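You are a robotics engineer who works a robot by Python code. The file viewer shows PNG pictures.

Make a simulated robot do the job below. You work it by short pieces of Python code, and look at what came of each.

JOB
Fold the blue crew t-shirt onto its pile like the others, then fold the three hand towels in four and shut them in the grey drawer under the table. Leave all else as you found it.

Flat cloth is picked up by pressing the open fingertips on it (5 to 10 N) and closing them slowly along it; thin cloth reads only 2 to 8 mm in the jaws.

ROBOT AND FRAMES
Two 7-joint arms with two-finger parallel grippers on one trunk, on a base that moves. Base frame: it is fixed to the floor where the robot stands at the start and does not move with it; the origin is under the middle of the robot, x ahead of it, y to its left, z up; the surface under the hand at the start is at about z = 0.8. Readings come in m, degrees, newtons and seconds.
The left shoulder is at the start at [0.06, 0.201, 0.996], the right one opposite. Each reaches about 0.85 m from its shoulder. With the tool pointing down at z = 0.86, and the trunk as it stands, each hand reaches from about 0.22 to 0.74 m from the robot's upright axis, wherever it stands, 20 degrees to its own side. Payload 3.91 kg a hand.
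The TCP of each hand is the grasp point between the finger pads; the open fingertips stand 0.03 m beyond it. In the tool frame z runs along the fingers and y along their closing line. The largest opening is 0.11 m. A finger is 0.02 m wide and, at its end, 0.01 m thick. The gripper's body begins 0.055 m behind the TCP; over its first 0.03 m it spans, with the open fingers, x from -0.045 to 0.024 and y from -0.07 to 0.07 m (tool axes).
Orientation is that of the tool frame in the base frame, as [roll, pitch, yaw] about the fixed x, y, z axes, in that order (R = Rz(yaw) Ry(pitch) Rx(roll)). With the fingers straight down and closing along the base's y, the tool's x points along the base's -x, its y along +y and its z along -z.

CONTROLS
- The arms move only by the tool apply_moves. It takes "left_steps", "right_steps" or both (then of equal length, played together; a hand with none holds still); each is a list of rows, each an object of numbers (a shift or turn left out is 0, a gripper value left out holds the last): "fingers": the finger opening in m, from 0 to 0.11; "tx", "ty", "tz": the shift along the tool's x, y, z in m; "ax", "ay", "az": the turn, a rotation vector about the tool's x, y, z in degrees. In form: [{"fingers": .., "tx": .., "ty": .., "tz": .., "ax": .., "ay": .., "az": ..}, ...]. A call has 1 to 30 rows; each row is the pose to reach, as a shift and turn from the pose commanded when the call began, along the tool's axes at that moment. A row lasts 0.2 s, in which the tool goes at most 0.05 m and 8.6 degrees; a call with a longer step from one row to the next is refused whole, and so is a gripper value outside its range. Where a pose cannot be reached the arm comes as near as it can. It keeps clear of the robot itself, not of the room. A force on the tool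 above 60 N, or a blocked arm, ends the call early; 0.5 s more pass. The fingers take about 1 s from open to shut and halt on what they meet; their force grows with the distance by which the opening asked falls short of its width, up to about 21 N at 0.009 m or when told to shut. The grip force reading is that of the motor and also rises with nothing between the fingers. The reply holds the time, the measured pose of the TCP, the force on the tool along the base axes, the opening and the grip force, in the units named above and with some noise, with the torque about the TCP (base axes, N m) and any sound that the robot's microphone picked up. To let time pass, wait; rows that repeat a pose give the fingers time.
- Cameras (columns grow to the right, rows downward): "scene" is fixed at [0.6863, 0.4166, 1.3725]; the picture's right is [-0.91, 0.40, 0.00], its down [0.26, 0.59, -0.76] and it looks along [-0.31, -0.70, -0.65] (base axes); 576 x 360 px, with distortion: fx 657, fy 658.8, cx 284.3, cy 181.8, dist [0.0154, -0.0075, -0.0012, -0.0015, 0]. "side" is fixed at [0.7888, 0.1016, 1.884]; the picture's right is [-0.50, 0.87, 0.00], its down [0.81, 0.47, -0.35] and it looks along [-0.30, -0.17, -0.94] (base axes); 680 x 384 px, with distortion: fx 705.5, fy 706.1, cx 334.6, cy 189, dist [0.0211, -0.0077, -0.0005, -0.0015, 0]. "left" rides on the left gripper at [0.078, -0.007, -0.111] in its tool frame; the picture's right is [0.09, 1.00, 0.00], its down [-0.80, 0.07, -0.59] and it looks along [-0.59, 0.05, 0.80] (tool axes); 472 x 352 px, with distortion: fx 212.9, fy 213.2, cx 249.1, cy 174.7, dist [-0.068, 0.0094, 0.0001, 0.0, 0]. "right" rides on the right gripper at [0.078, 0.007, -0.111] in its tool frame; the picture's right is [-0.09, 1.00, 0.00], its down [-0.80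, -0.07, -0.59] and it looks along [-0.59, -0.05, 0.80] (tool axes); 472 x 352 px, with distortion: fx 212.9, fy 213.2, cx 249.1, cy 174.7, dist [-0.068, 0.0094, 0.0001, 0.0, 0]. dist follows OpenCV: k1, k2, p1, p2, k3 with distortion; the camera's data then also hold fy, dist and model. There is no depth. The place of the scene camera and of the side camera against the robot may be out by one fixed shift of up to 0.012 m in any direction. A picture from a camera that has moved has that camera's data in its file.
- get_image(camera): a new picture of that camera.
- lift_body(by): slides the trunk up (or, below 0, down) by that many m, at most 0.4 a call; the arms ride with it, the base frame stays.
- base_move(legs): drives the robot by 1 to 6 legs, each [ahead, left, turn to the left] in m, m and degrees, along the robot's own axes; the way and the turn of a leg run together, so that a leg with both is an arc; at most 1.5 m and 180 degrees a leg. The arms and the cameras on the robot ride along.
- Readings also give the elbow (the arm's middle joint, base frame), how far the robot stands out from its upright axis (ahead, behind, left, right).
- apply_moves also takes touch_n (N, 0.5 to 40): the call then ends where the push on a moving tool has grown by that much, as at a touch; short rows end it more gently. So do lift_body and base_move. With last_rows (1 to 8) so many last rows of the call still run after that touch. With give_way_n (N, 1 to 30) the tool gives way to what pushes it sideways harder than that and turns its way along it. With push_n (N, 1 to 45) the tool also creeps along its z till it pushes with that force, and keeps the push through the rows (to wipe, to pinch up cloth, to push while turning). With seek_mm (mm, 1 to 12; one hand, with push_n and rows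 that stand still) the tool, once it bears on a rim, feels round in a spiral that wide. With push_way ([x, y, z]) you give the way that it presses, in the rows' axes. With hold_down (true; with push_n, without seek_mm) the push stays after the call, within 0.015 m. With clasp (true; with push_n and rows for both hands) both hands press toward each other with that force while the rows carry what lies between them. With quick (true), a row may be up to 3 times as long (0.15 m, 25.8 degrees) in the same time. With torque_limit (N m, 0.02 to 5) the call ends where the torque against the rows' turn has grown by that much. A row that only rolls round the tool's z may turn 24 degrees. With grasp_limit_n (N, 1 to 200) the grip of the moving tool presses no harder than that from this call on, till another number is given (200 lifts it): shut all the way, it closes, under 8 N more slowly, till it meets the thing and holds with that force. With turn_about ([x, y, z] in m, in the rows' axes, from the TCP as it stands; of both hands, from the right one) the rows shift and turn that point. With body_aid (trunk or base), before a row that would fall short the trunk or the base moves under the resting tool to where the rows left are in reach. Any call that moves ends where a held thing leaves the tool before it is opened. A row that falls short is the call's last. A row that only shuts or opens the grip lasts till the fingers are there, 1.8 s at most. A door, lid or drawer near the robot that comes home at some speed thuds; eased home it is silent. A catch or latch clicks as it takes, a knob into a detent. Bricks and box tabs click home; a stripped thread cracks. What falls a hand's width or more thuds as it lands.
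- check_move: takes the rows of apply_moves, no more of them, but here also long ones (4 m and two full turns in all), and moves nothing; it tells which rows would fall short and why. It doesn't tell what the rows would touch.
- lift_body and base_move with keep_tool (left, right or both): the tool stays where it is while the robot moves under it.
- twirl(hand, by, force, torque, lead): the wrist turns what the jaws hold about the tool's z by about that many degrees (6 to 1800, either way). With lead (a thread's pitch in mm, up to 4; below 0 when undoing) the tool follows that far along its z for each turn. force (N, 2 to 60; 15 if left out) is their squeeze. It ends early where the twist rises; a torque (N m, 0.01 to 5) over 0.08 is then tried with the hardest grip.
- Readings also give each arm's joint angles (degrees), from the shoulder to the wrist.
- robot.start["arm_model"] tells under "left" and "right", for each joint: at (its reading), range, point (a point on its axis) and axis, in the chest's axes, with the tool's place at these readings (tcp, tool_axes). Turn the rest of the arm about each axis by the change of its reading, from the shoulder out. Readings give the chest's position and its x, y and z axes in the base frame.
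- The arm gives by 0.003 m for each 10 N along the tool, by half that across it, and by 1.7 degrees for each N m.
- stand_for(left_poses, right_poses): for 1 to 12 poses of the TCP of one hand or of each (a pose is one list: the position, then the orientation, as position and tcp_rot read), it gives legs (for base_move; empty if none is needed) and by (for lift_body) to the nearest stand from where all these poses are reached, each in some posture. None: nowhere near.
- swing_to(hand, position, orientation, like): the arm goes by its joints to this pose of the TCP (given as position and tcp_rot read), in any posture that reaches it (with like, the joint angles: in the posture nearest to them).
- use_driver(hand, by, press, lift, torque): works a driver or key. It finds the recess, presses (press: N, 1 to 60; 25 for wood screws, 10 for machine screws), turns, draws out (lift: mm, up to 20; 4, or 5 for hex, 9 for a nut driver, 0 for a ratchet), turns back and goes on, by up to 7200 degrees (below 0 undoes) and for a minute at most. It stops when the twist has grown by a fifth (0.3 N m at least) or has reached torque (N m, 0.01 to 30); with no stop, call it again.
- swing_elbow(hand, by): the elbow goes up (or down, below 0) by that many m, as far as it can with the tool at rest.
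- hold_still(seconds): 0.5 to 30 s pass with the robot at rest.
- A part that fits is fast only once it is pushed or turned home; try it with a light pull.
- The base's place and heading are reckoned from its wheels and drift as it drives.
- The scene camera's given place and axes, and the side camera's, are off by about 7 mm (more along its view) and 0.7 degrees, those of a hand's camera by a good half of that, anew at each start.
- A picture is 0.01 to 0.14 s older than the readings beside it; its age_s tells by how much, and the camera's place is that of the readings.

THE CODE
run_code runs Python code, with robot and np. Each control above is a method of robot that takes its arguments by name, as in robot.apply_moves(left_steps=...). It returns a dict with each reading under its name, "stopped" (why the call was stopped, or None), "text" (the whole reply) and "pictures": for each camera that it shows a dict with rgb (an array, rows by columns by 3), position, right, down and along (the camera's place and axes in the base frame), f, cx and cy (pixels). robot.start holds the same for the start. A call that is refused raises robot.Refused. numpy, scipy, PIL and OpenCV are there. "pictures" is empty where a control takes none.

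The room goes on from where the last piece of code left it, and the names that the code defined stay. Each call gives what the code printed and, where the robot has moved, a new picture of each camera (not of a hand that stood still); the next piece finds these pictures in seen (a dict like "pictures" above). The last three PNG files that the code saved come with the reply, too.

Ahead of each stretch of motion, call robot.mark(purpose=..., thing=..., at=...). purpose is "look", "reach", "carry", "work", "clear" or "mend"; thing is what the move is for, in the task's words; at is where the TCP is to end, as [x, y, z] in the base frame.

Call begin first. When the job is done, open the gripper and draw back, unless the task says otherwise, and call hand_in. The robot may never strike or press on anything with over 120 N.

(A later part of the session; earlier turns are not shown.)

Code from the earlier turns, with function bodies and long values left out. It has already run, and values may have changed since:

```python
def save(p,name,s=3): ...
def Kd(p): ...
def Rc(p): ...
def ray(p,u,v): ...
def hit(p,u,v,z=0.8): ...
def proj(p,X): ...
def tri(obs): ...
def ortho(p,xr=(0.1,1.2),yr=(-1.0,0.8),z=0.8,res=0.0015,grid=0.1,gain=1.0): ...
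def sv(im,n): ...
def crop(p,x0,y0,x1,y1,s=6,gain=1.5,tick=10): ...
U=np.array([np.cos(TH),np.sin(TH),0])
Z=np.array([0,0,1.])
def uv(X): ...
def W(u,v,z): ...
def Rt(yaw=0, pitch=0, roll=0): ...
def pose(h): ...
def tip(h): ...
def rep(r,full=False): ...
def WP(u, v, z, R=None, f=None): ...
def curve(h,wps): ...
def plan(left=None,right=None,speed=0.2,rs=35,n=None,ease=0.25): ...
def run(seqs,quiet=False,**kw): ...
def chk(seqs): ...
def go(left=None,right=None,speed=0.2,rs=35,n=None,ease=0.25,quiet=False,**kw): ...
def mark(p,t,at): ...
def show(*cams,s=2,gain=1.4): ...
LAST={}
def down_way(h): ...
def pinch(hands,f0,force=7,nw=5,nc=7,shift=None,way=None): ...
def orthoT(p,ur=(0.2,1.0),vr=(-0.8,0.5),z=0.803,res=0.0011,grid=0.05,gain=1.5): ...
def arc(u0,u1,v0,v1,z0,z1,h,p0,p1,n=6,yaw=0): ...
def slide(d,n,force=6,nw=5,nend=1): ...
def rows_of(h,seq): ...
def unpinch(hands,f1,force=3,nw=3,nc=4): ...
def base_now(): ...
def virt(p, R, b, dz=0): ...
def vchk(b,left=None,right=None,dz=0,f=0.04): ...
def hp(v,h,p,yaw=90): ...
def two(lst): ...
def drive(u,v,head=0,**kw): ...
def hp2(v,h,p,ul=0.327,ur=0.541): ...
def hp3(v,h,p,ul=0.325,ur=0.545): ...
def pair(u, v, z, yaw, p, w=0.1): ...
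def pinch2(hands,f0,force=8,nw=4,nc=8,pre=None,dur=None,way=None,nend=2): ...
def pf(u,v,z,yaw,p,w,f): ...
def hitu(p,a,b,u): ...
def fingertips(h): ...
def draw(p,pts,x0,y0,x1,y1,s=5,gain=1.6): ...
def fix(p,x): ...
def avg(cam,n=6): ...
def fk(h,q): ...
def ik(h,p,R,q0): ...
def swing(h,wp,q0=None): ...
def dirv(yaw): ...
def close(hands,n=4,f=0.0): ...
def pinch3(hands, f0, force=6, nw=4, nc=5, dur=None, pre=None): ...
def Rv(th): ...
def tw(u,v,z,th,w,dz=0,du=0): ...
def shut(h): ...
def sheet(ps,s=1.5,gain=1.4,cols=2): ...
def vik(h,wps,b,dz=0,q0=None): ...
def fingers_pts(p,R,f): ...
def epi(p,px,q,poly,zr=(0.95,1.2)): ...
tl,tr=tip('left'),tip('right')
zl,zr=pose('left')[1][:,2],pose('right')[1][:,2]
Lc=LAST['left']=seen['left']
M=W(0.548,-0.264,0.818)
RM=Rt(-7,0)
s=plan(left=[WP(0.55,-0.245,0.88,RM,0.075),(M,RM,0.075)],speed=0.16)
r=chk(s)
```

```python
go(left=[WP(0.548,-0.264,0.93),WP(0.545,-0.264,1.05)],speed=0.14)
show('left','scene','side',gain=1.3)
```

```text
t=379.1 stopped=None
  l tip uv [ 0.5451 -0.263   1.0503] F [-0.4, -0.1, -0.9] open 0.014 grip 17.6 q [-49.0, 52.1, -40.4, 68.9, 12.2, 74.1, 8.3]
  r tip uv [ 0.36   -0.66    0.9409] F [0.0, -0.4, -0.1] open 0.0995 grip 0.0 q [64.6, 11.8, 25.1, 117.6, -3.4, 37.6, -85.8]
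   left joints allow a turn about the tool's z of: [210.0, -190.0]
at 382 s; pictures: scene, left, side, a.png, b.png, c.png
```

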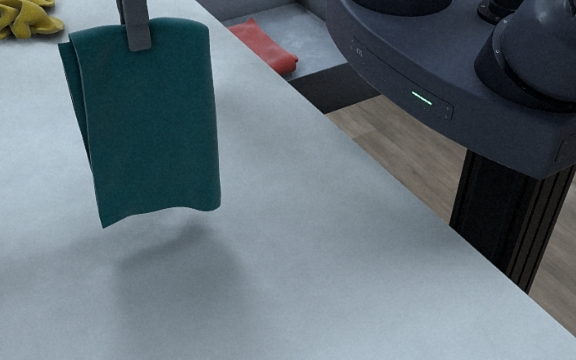

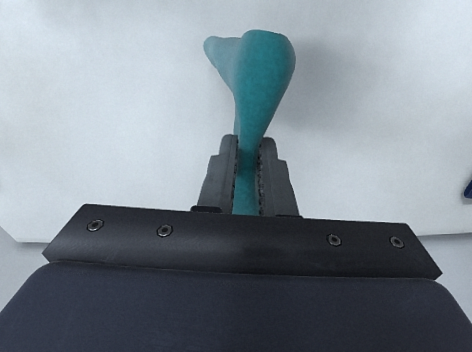

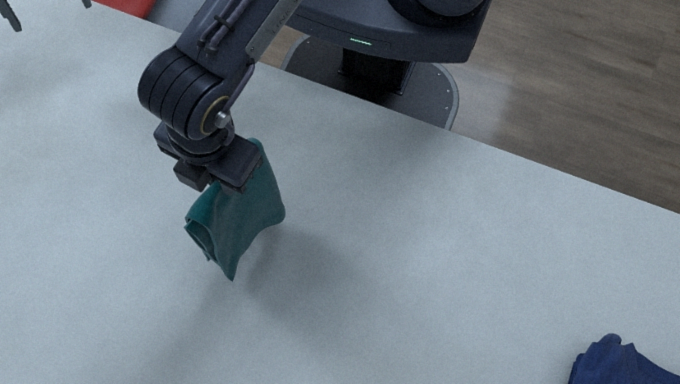

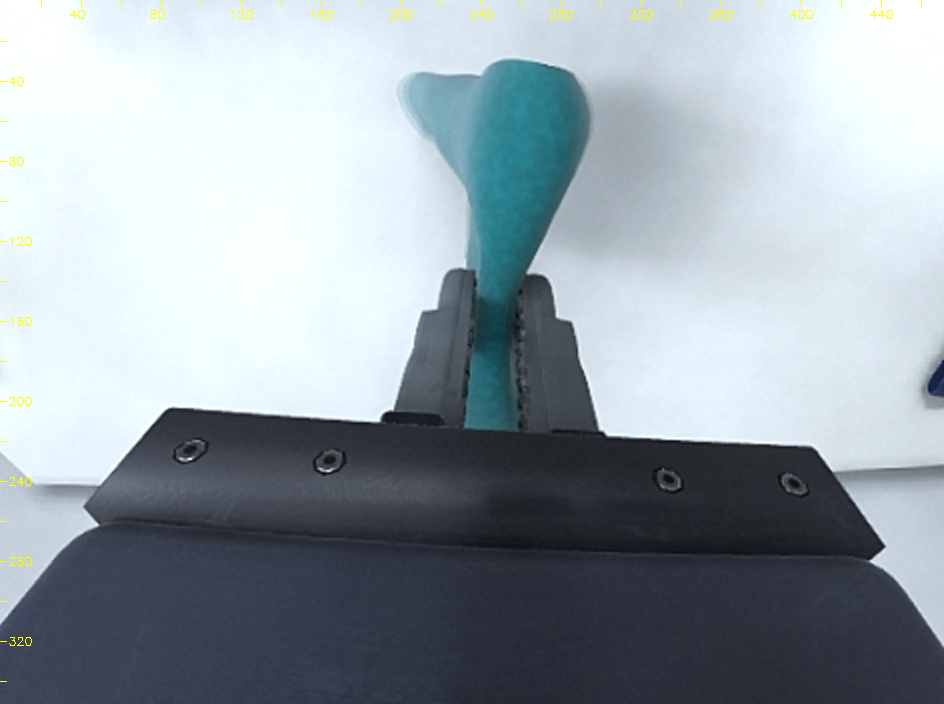

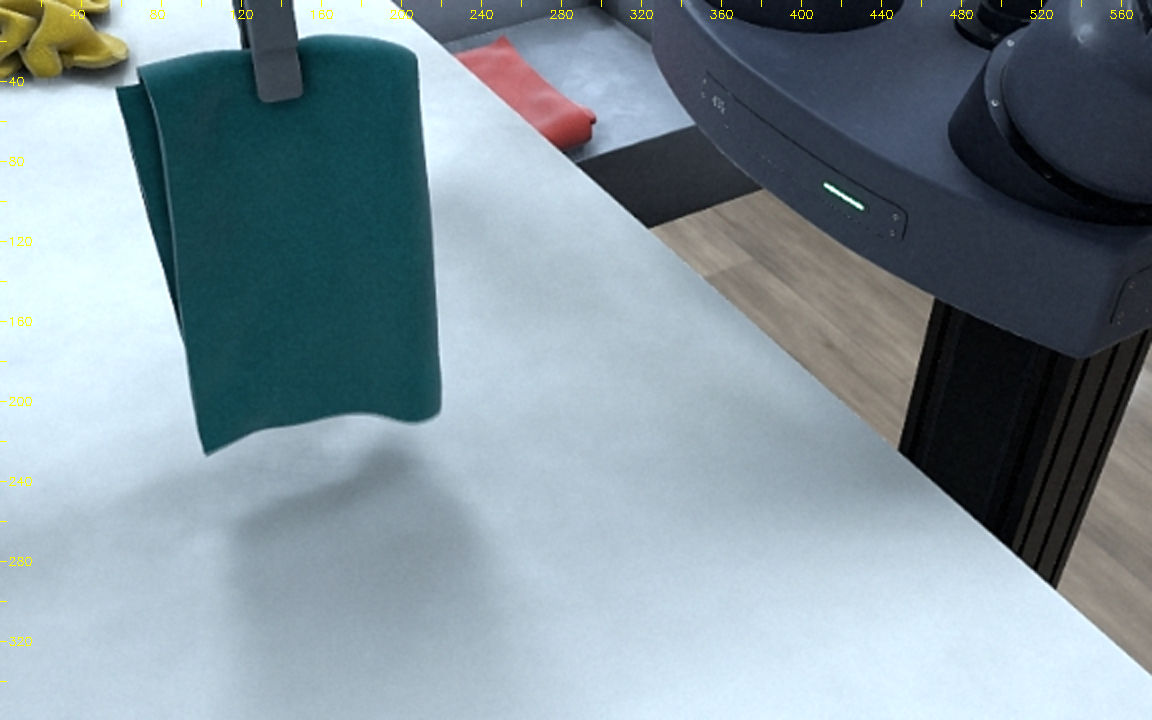

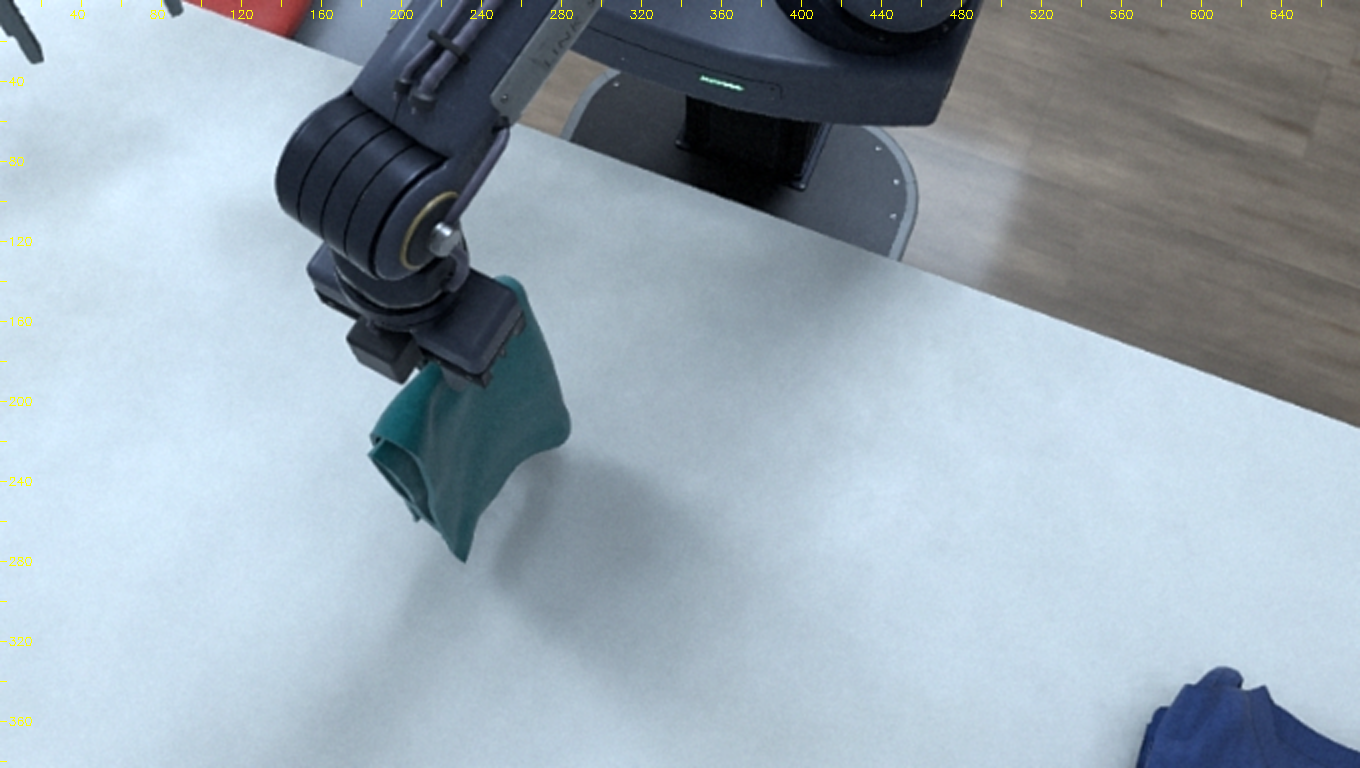

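```python
b=(-0.06,-0.19,-55)
vik('left',[WP(0.19,-0.598,1.0,Rt(-90,0,10)),WP(0.195,-0.598,0.87,Rt(-90,0,12)),WP(0.1,-0.598,0.78,Rt(-90,0,20)),WP(0.025,-0.598,0.69,Rt(-90,0,20))],b,q0=[-20,40,0,110,-15,30,0])
print(Rt(-90,0,20)[:,2]@U)
mark('carry','teal hand towel',W(0.19,-0.6,1.04))
drive(*b)
s=plan(left=[WP(0.185,-0.6,1.03,Rt(-85,0,6)),WP(0.183,-0.6,0.985,Rt(-90,0,10))],speed=0.15);r=chk(s)
if 'short' not in r['text']: run(s)
show('right','left','scene',gain=1.5)
```

```text
[ 0.19  -0.598  1.   ] [-37.  47.  -2.  83. -27.  65.  15.] err 0.0 elbow z 1.37
    [ 0.195 -0.598  0.87 ] [-34.  61.  -3.  87. -36.  49.  24.] err 0.0 elbow z 1.32
    [ 0.1   -0.598  0.78 ] [-46.  79.  -3.  80. -42.  49.  44.] err 0.0 elbow z 1.25
    [ 0.025 -0.598  0.69 ] [-51.  96.  -2.  66. -41.  49.  50.] err 0.0 elbow z 1.16
0.34202014332566866
t=384.9 stopped=None
  l tip uv [ 0.2553 -0.6125  1.0489] F [-0.7, 0.1, -0.8] open 0.0138 grip 17.7 q [-48.8, 52.3, -40.3, 68.7, 12.2, 74.1, 8.3]
  r tip uv [-0.1736 -0.699   0.9405] F [-0.5, -0.1, -0.2] open 0.0995 grip 0.0 q [64.5, 11.8, 25.1, 117.6, -3.4, 37.5, -85.8]
  base uv [-0.0623 -0.1931  0.    ] head -53.1
6 rows: every row is in reach
t=387.2 stopped=None
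  l tip uv [ 0.1834 -0.5993  0.9854] F [-0.2, -0.5, -0.4] open 0.0132 grip 16.8 q [-58.6, 55.4, -34.6, 81.6, 1.7, 59.9, -4.5]
  r tip uv [-0.1736 -0.6984  0.9409] F [-0.3, -0.1, 0.1] open 0.0995 grip 0.1 q [64.5, 11.7, 25.1, 117.7, -3.4, 37.5, -85.7]
   left joints allow a turn about the tool's z of: [200.0, -210.0]
at 391 s; pictures: scene, right, left, side, a.png, b.png, c.png
```

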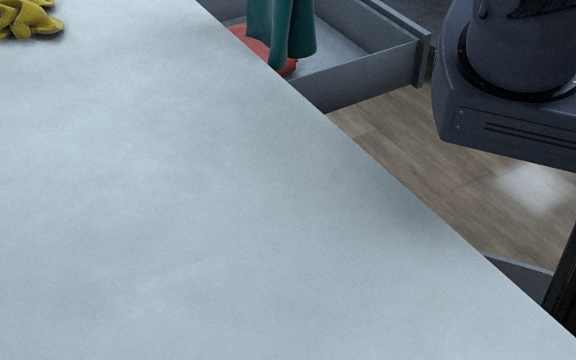

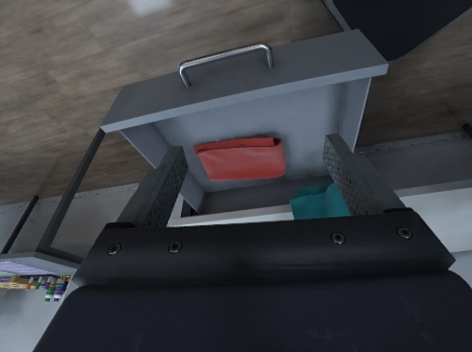

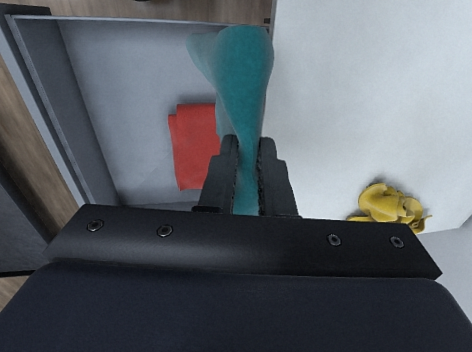

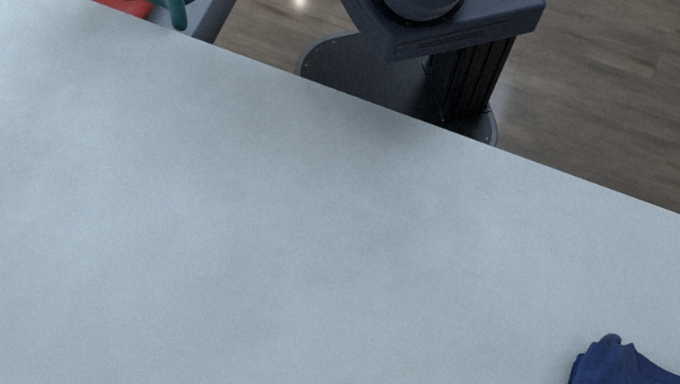

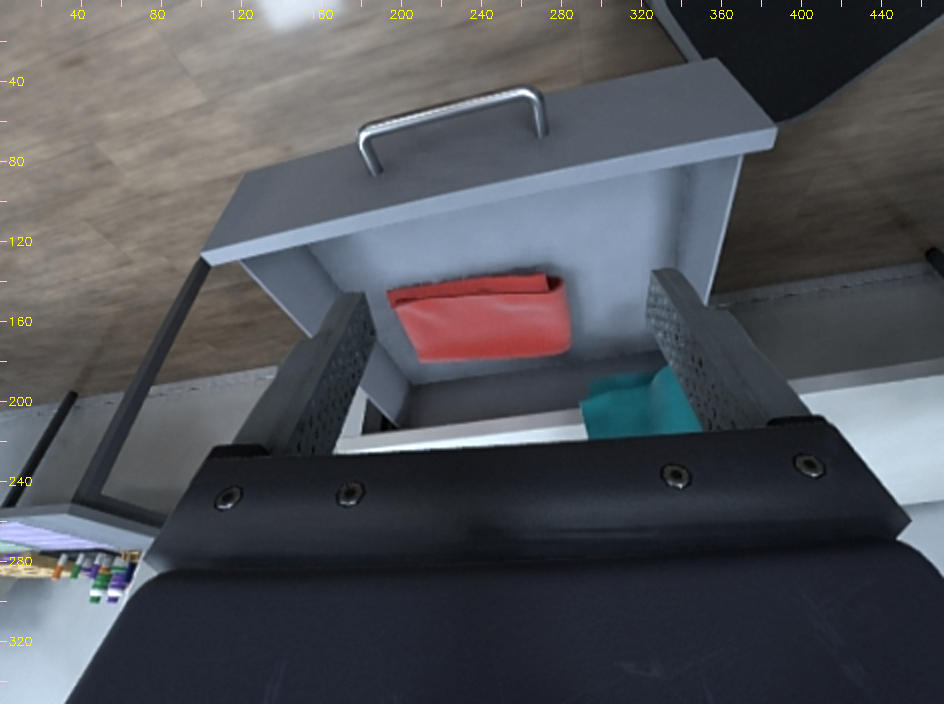

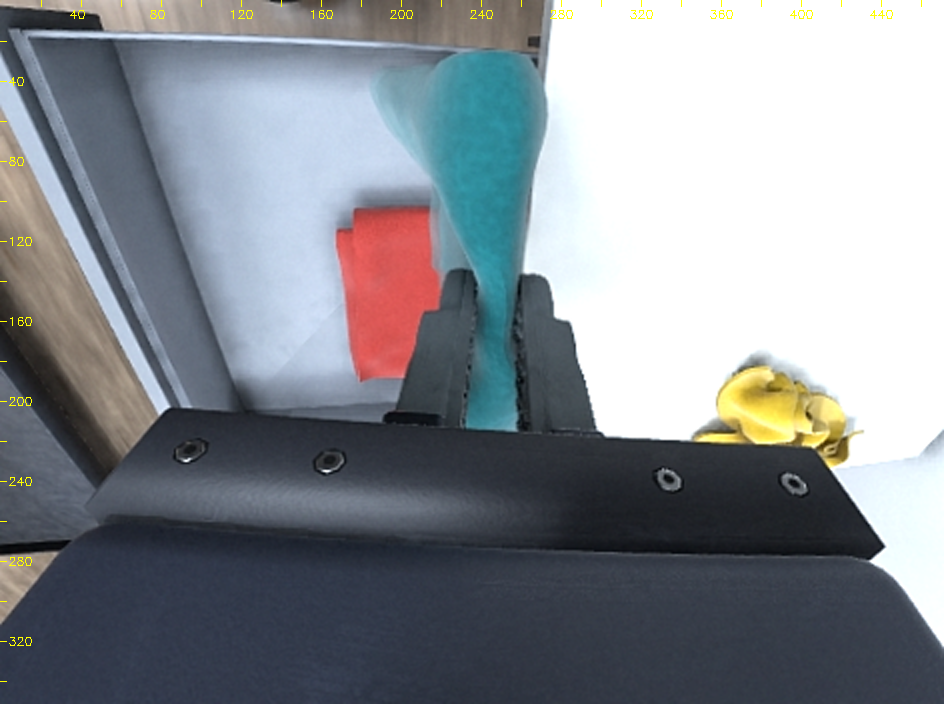

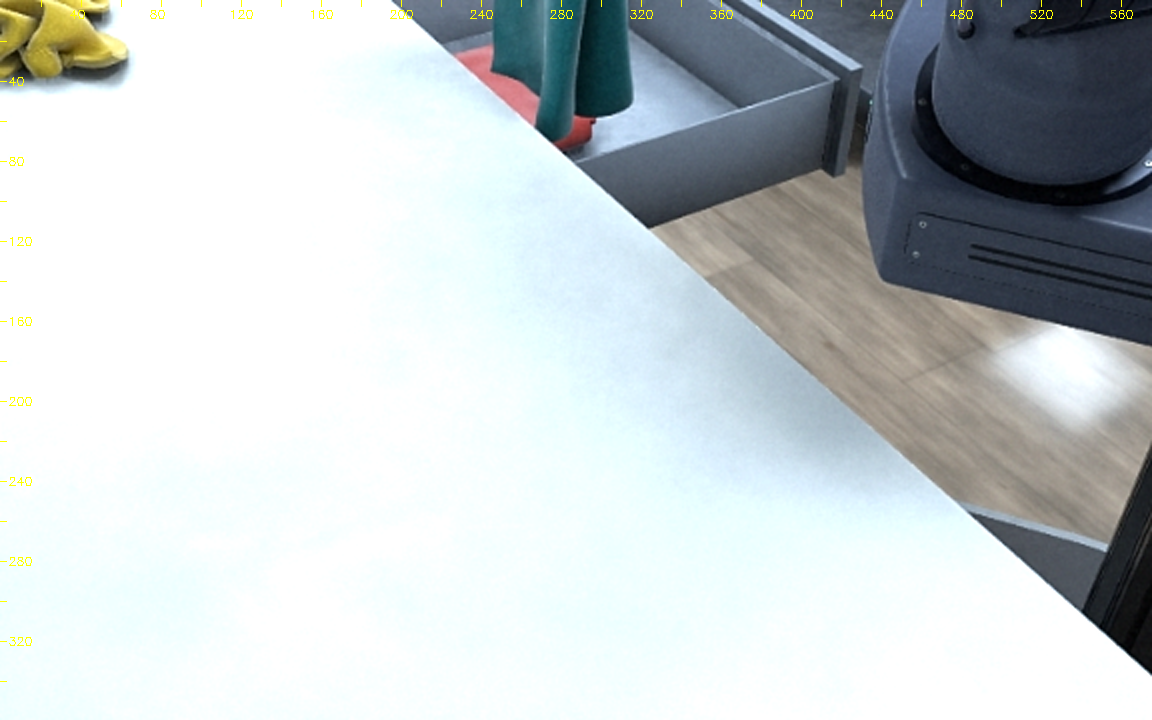

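```python
Lc,Rr,Sc_=LAST['left'],LAST['right'],LAST['scene'];YEL5=Lc
for n,p_,px,z in [('wall top',Lc,(100,19),0.758),('wall top',Lc,(200,22),0.758),('inner corner top',Lc,(13,17),0.758),('front inner',Lc,(40,93),0.758),('floor FL',Lc,(59,22),0.657),('floor F',Lc,(100,150),0.657),('red fold',Lc,(178,103),0.678),('red fold',Lc,(212,103),0.678),('table edge',Lc,(267,60),0.801),('table edge',Lc,(261,130),0.801),('teal tube',Lc,(195,33),0.79),('teal tube',Lc,(186,45),0.79),('R wall',Rr,(370,78),0.758),('R wall',Rr,(353,151),0.758),('R red fold',Rr,(282,140),0.678),('R red fold',Rr,(285,170),0.678)]:
    print(n,uv(hit(p_,*px,z)))
for px in [(289,200),(296,189),(333,183)]: print('R teal',uv(hit(Rr,*px,0.787)))
for px in [(246,35),(276,70),(302,58),(316,52)]: print('Sc teal',uv(hit(Sc_,*px,0.787)))
```

```text
wall top [ 0.0142 -0.53    0.758 ]
wall top [ 0.1459 -0.5261  0.758 ]
inner corner top [-0.0925 -0.5317  0.758 ]
front inner [-0.099  -0.6287  0.758 ]
floor FL [-0.0912 -0.539   0.657 ]
floor F [-0.093 -0.788  0.657]
red fold [ 0.0965 -0.6695  0.678 ]
red fold [ 0.1649 -0.6679  0.678 ]
table edge [ 0.2378 -0.5636  0.801 ]
table edge [ 0.2425 -0.6709  0.801 ]
teal tube [ 0.1397 -0.5386  0.79  ]
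teal tube [ 0.1274 -0.5534  0.79  ]
R wall [-0.0862 -0.5257  0.758 ]
R wall [ 0.0829 -0.5238  0.758 ]
R red fold [ 0.0979 -0.6671  0.678 ]
R red fold [ 0.2246 -0.67    0.678 ]
R teal [ 0.2077 -0.6717  0.787 ]
R teal [ 0.1572 -0.6518  0.787 ]
R teal [ 0.1532 -0.566   0.787 ]
Sc teal [ 0.2122 -0.6615  0.787 ]
Sc teal [ 0.2281 -0.5267  0.787 ]
Sc teal [ 0.1679 -0.5385  0.787 ]
Sc teal [ 0.135  -0.5437  0.787 ]
at 391 s; pictures: none, as the robot has not moved
```

```python
v_=-0.603
mark('carry','teal hand towel',W(0.08,v_,0.815))
s=plan(left=[WP(0.187,v_,0.94,Rt(-90,0,11)),WP(0.198,v_,0.885,Rt(-90,0,12)),WP(0.195,v_,0.862,Rt(-90,0,13)),WP(0.157,v_,0.845,Rt(-90,0,17)),WP(0.115,v_,0.82,Rt(-90,0,21)),WP(0.085,v_,0.787,Rt(-90,0,22))],speed=0.1);r=chk(s)
if 'short' not in r['text']: run(s)
show('right','left',gain=1.6)
sv(crop(avg('scene',3),220,0,440,125,5,1.7),'c.png')
```

```text
15 rows: every row is in reach
t=394.2 stopped=None
  l tip uv [ 0.0849 -0.6032  0.7864] F [-0.4, 0.1, -0.3] open 0.0125 grip 14.7 q [-69.4, 86.8, -33.2, 76.5, 4.5, 45.0, 15.7]
  r tip uv [-0.1737 -0.6986  0.9408] F [-0.3, -0.3, -0.1] open 0.0995 grip 0.1 q [64.5, 11.6, 25.2, 117.7, -3.4, 37.6, -85.6]
   left joints allow a turn about the tool's z of: [220.0, -80.0]
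at 394 s; pictures: scene, left, side, a.png, b.png, c.png
```

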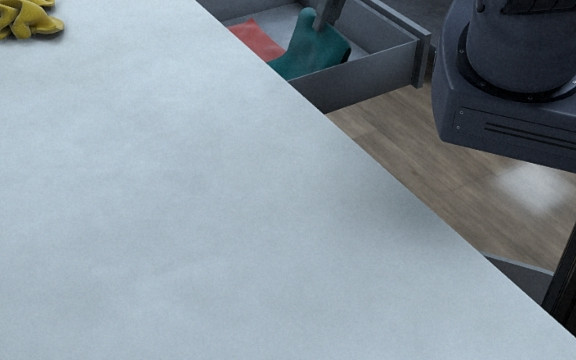

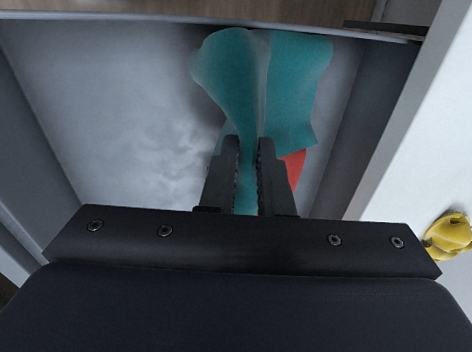

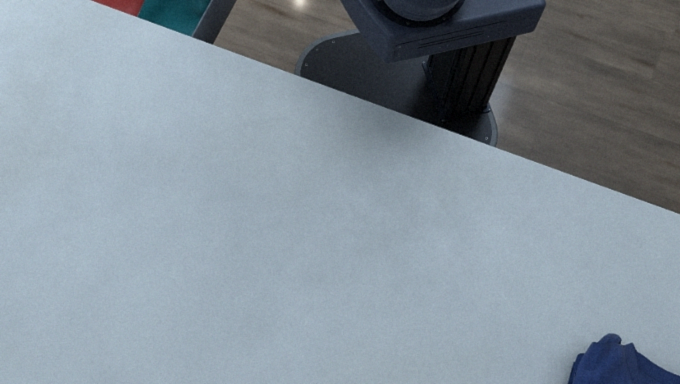

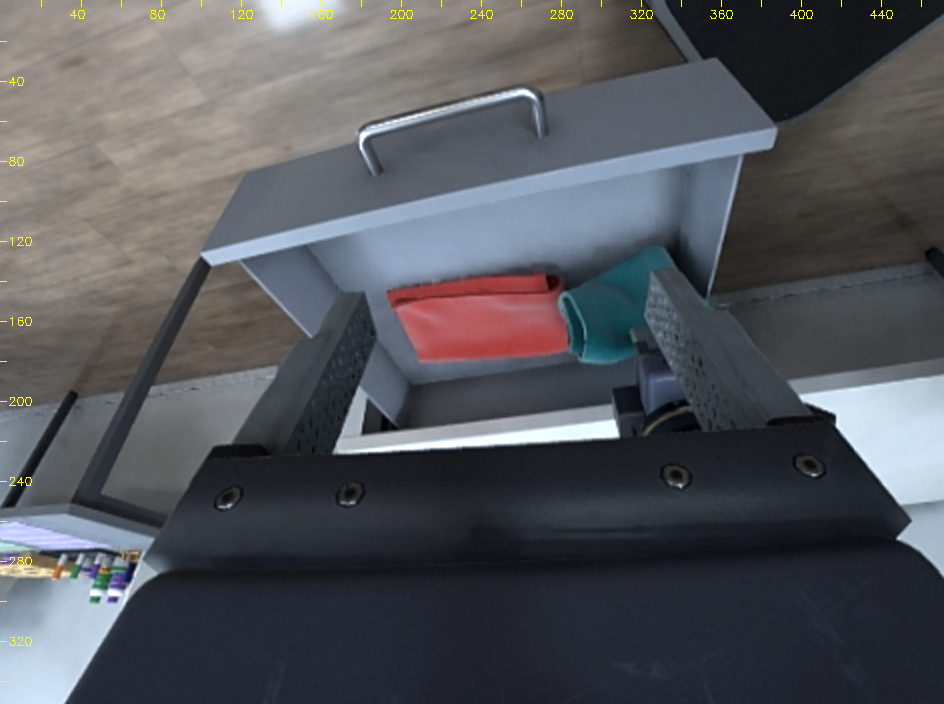

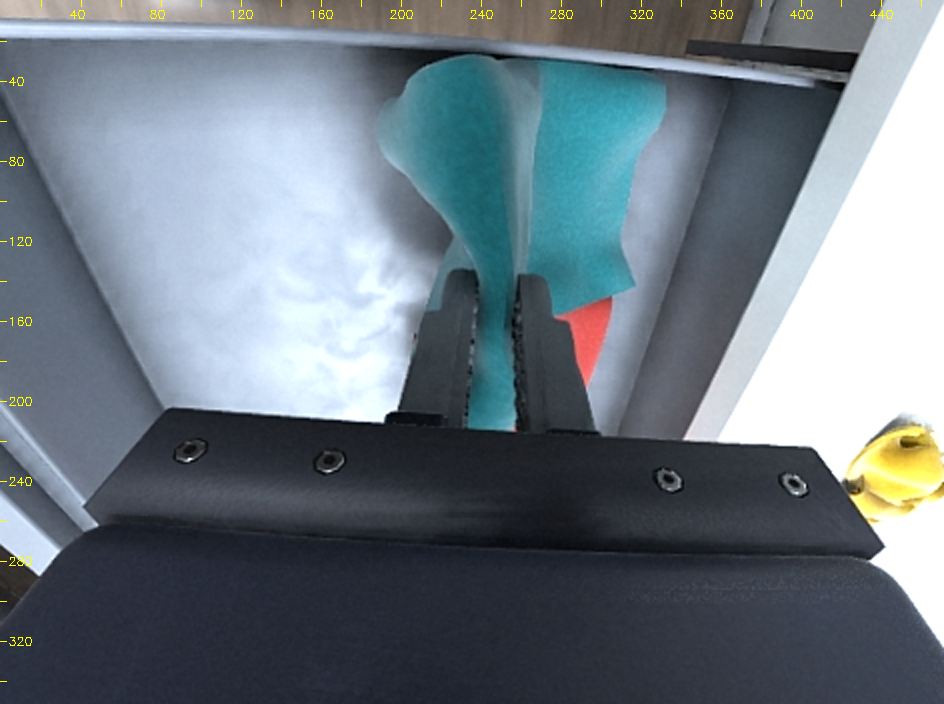

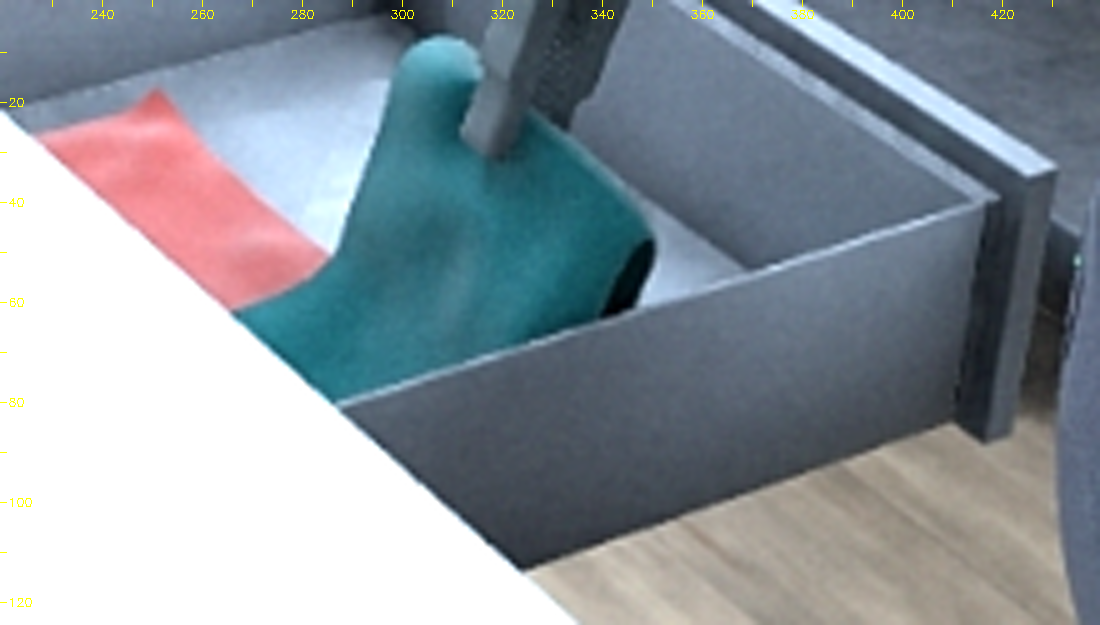

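```python
Rr=avg('right',8);Lc=avg('left',6)
sv(crop(Rr,260,105,370,200,10,2.2),'a.png');sv(crop(Lc,170,15,345,170,6,1.9),'b.png')
for z in (0.66,0.68,0.70,0.72,0.74,0.76): print(z,uv(hit(Rr,329,122,z)),uv(hit(Lc,189,65,z)),uv(hit(Lc,197,48,z)))
print('ends',uv(hit(Lc,332,42,0.685)),uv(hit(Lc,316,143,0.69)))
```

```text
0.66 [ 0.0822 -0.55    0.66  ] [ 0.0622 -0.5695  0.66  ] [ 0.0714 -0.5528  0.66  ]
0.68 [ 0.0632 -0.5564  0.68  ] [ 0.0594 -0.566   0.68  ] [ 0.0679 -0.5506  0.68  ]
0.7 [ 0.0441 -0.5628  0.7   ] [ 0.0566 -0.5625  0.7   ] [ 0.0644 -0.5484  0.7   ]
0.72 [ 0.0251 -0.5691  0.72  ] [ 0.0538 -0.559   0.72  ] [ 0.0608 -0.5462  0.72  ]
0.74 [ 0.0061 -0.5755  0.74  ] [ 0.051  -0.5555  0.74  ] [ 0.0573 -0.5441  0.74  ]
0.76 [-0.0129 -0.5819  0.76  ] [ 0.0482 -0.552   0.76  ] [ 0.0538 -0.5419  0.76  ]
ends [ 0.2238 -0.5351  0.685 ] [ 0.2398 -0.6687  0.69  ]
at 394 s; pictures: a.png, b.png
```

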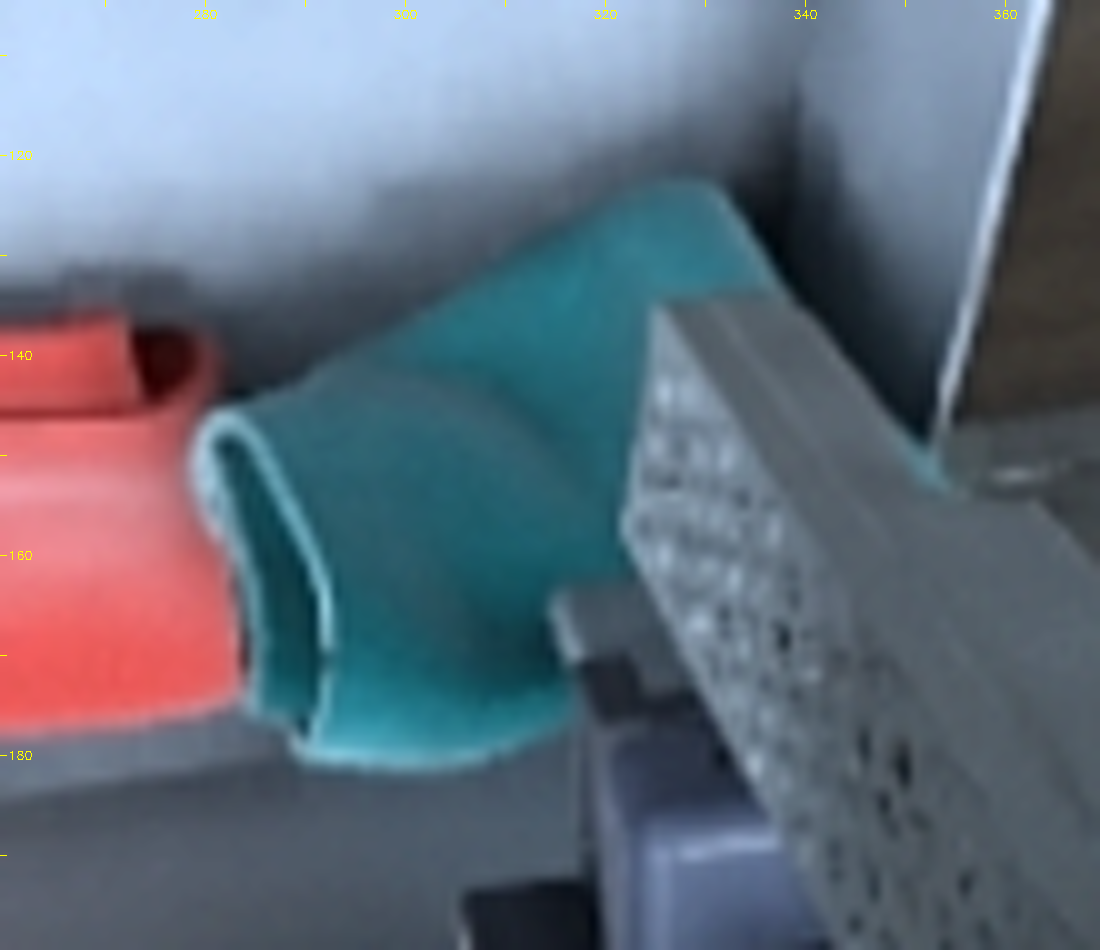

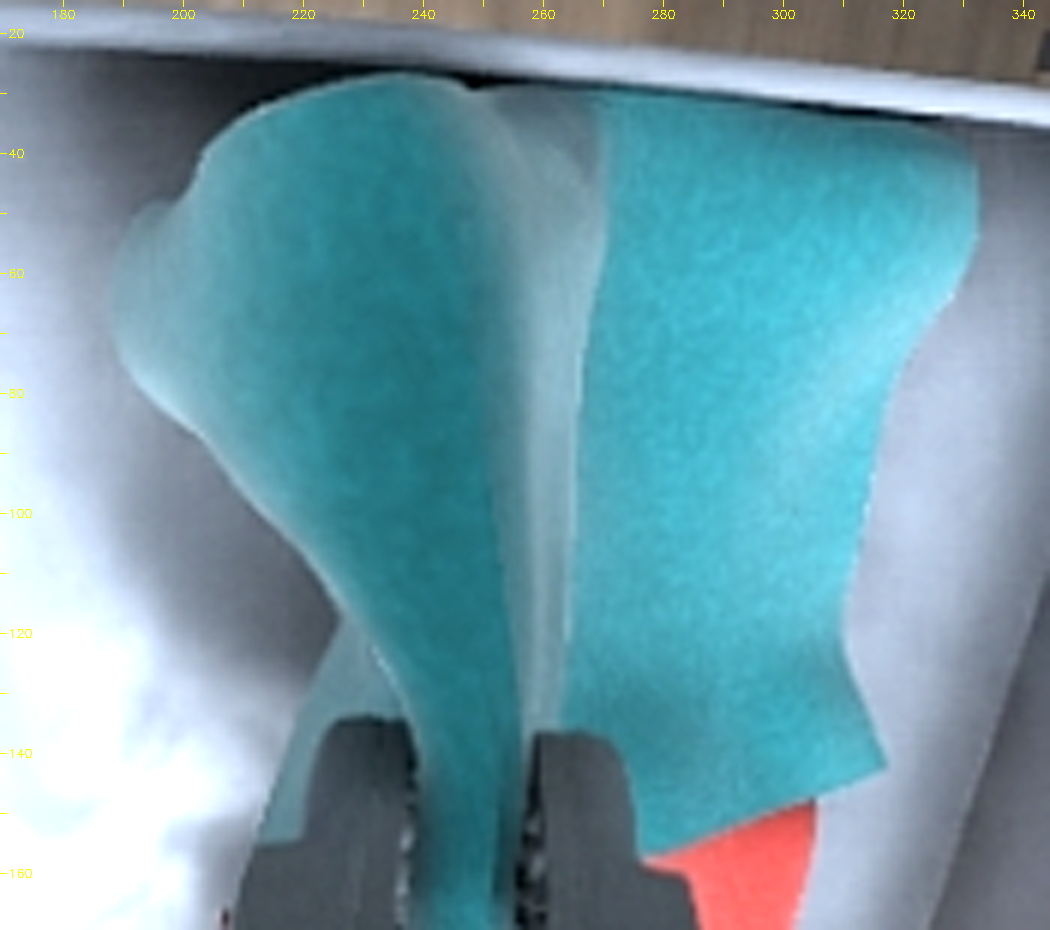

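```python
mark('carry','teal hand towel',W(-0.02,v_,0.765))
s=plan(left=[WP(0.04,v_,0.778,Rt(-90,0,22)),WP(0.005,v_,0.758,Rt(-90,0,21)),WP(-0.012,v_,0.735,Rt(-90,0,20))],speed=0.08);r=chk(s)
if 'short' not in r['text']: run(s)
show('right','left',gain=1.6)
sv(crop(avg('scene',3),220,0,440,125,5,1.7),'c.png')
```

```text
9 rows: every row is in reach
t=396.6 stopped=None
  l tip uv [-0.0124 -0.603   0.7355] F [-0.3, -0.1, -0.2] open 0.0125 grip 15.1 q [-74.7, 97.7, -30.2, 62.8, 8.9, 51.2, 23.8]
  r tip uv [-0.1737 -0.6986  0.9408] F [-0.2, -0.3, 0.0] open 0.0995 grip 0.1 q [64.4, 11.7, 25.2, 117.7, -3.5, 37.5, -85.5]
   left joints allow a turn about the tool's z of: [230.0, -10.0]
at 397 s; pictures: scene, left, side, a.png, b.png, c.png
```

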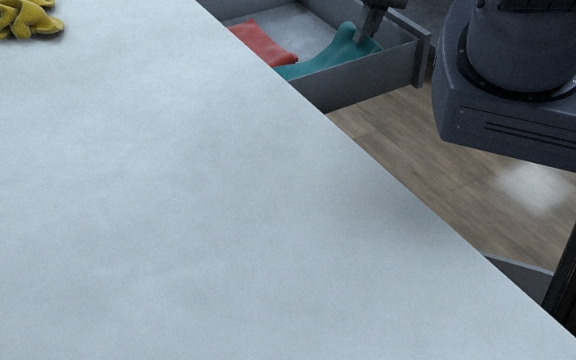

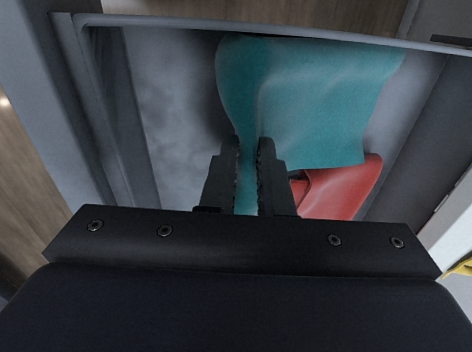

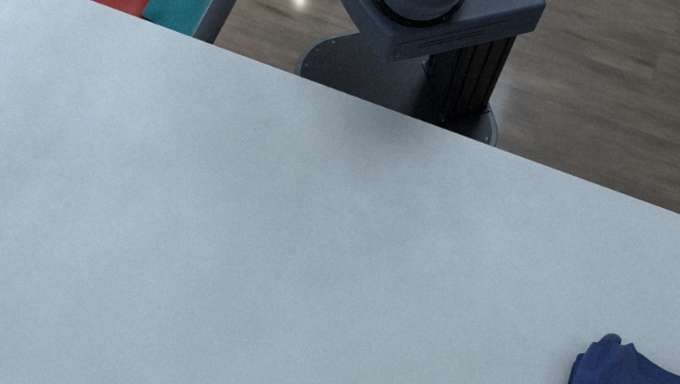

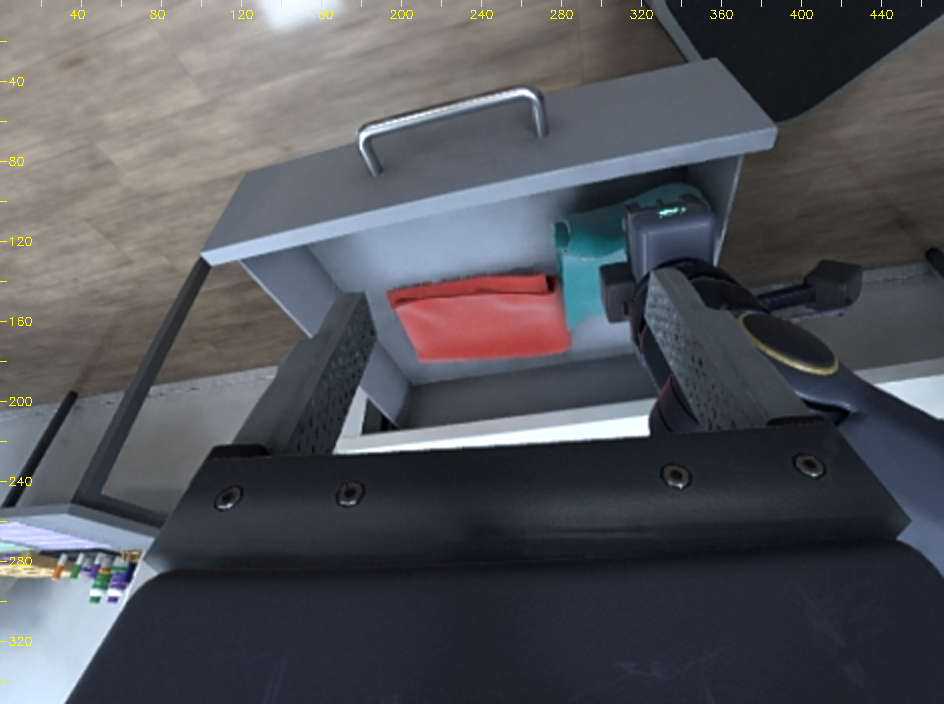

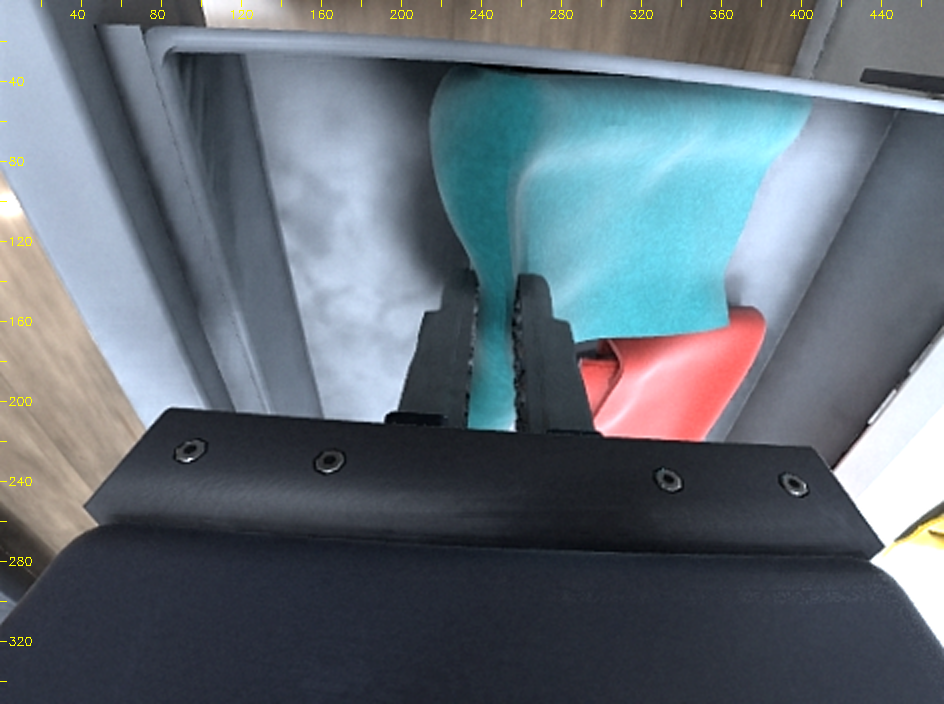

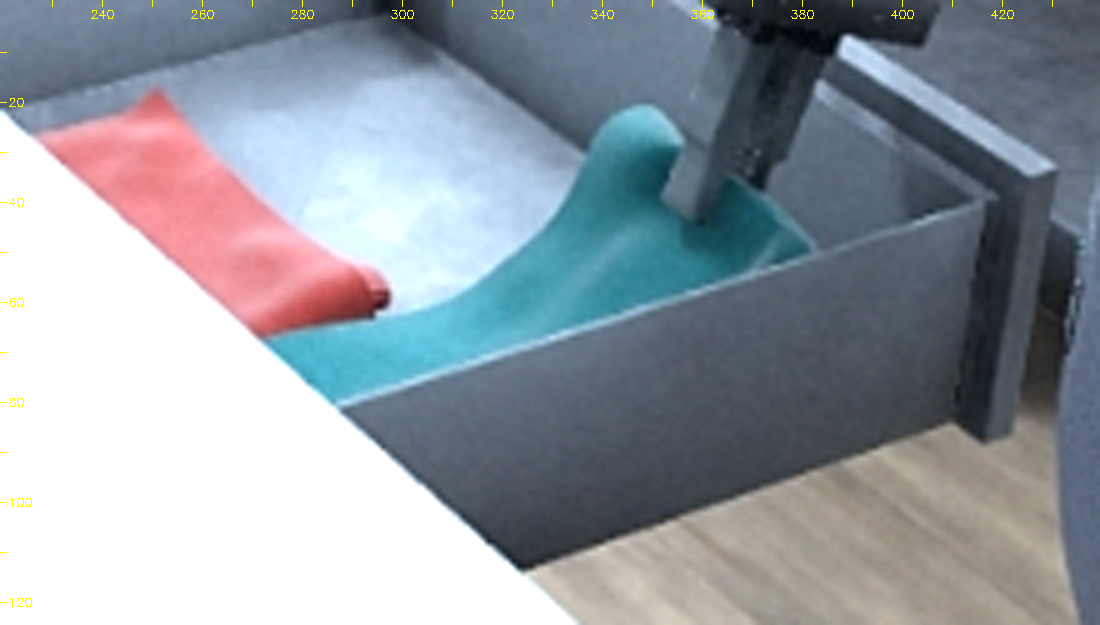

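```python
go(left=[WP(-0.022,v_,0.718,Rt(-90,0,15))],speed=0.06,quiet=True)
mark('clear','teal hand towel',W(0.1,-0.62,0.98))
t=tip('left');tz=pose('left')[1][:,2]
go(left=[(t-0.004*U+0.002*Z,None,0.04)],n=3,quiet=True)
s=plan(left=[(t-0.045*tz-0.008*U,None,0.042),WP(-0.02,v_,0.83,Rt(-90,0,8),0.044),WP(0.06,-0.59,0.93,Rt(-85,3,0),0.044)],speed=0.16);r=chk(s)
if 'short' not in r['text']: run(s)
show('right','left',gain=1.6)
sv(crop(avg('scene',3),220,0,440,125,5,1.7),'c.png')
```

```text
9 rows: every row is in reach
t=400.5 stopped=None
  l tip uv [ 0.0608 -0.5889  0.9307] F [-0.4, 0.2, 0.2] open 0.043 grip 0.1 q [-63.7, 58.6, -27.1, 88.8, 11.7, 47.9, 5.3]
  r tip uv [-0.1737 -0.6985  0.9408] F [-0.3, -0.2, -0.1] open 0.0995 grip 0.0 q [64.5, 11.9, 25.1, 117.7, -3.5, 37.4, -85.7]
   left joints allow a turn about the tool's z of: [220.0, -200.0]
at 401 s; pictures: scene, left, side, a.png, b.png, c.png
```

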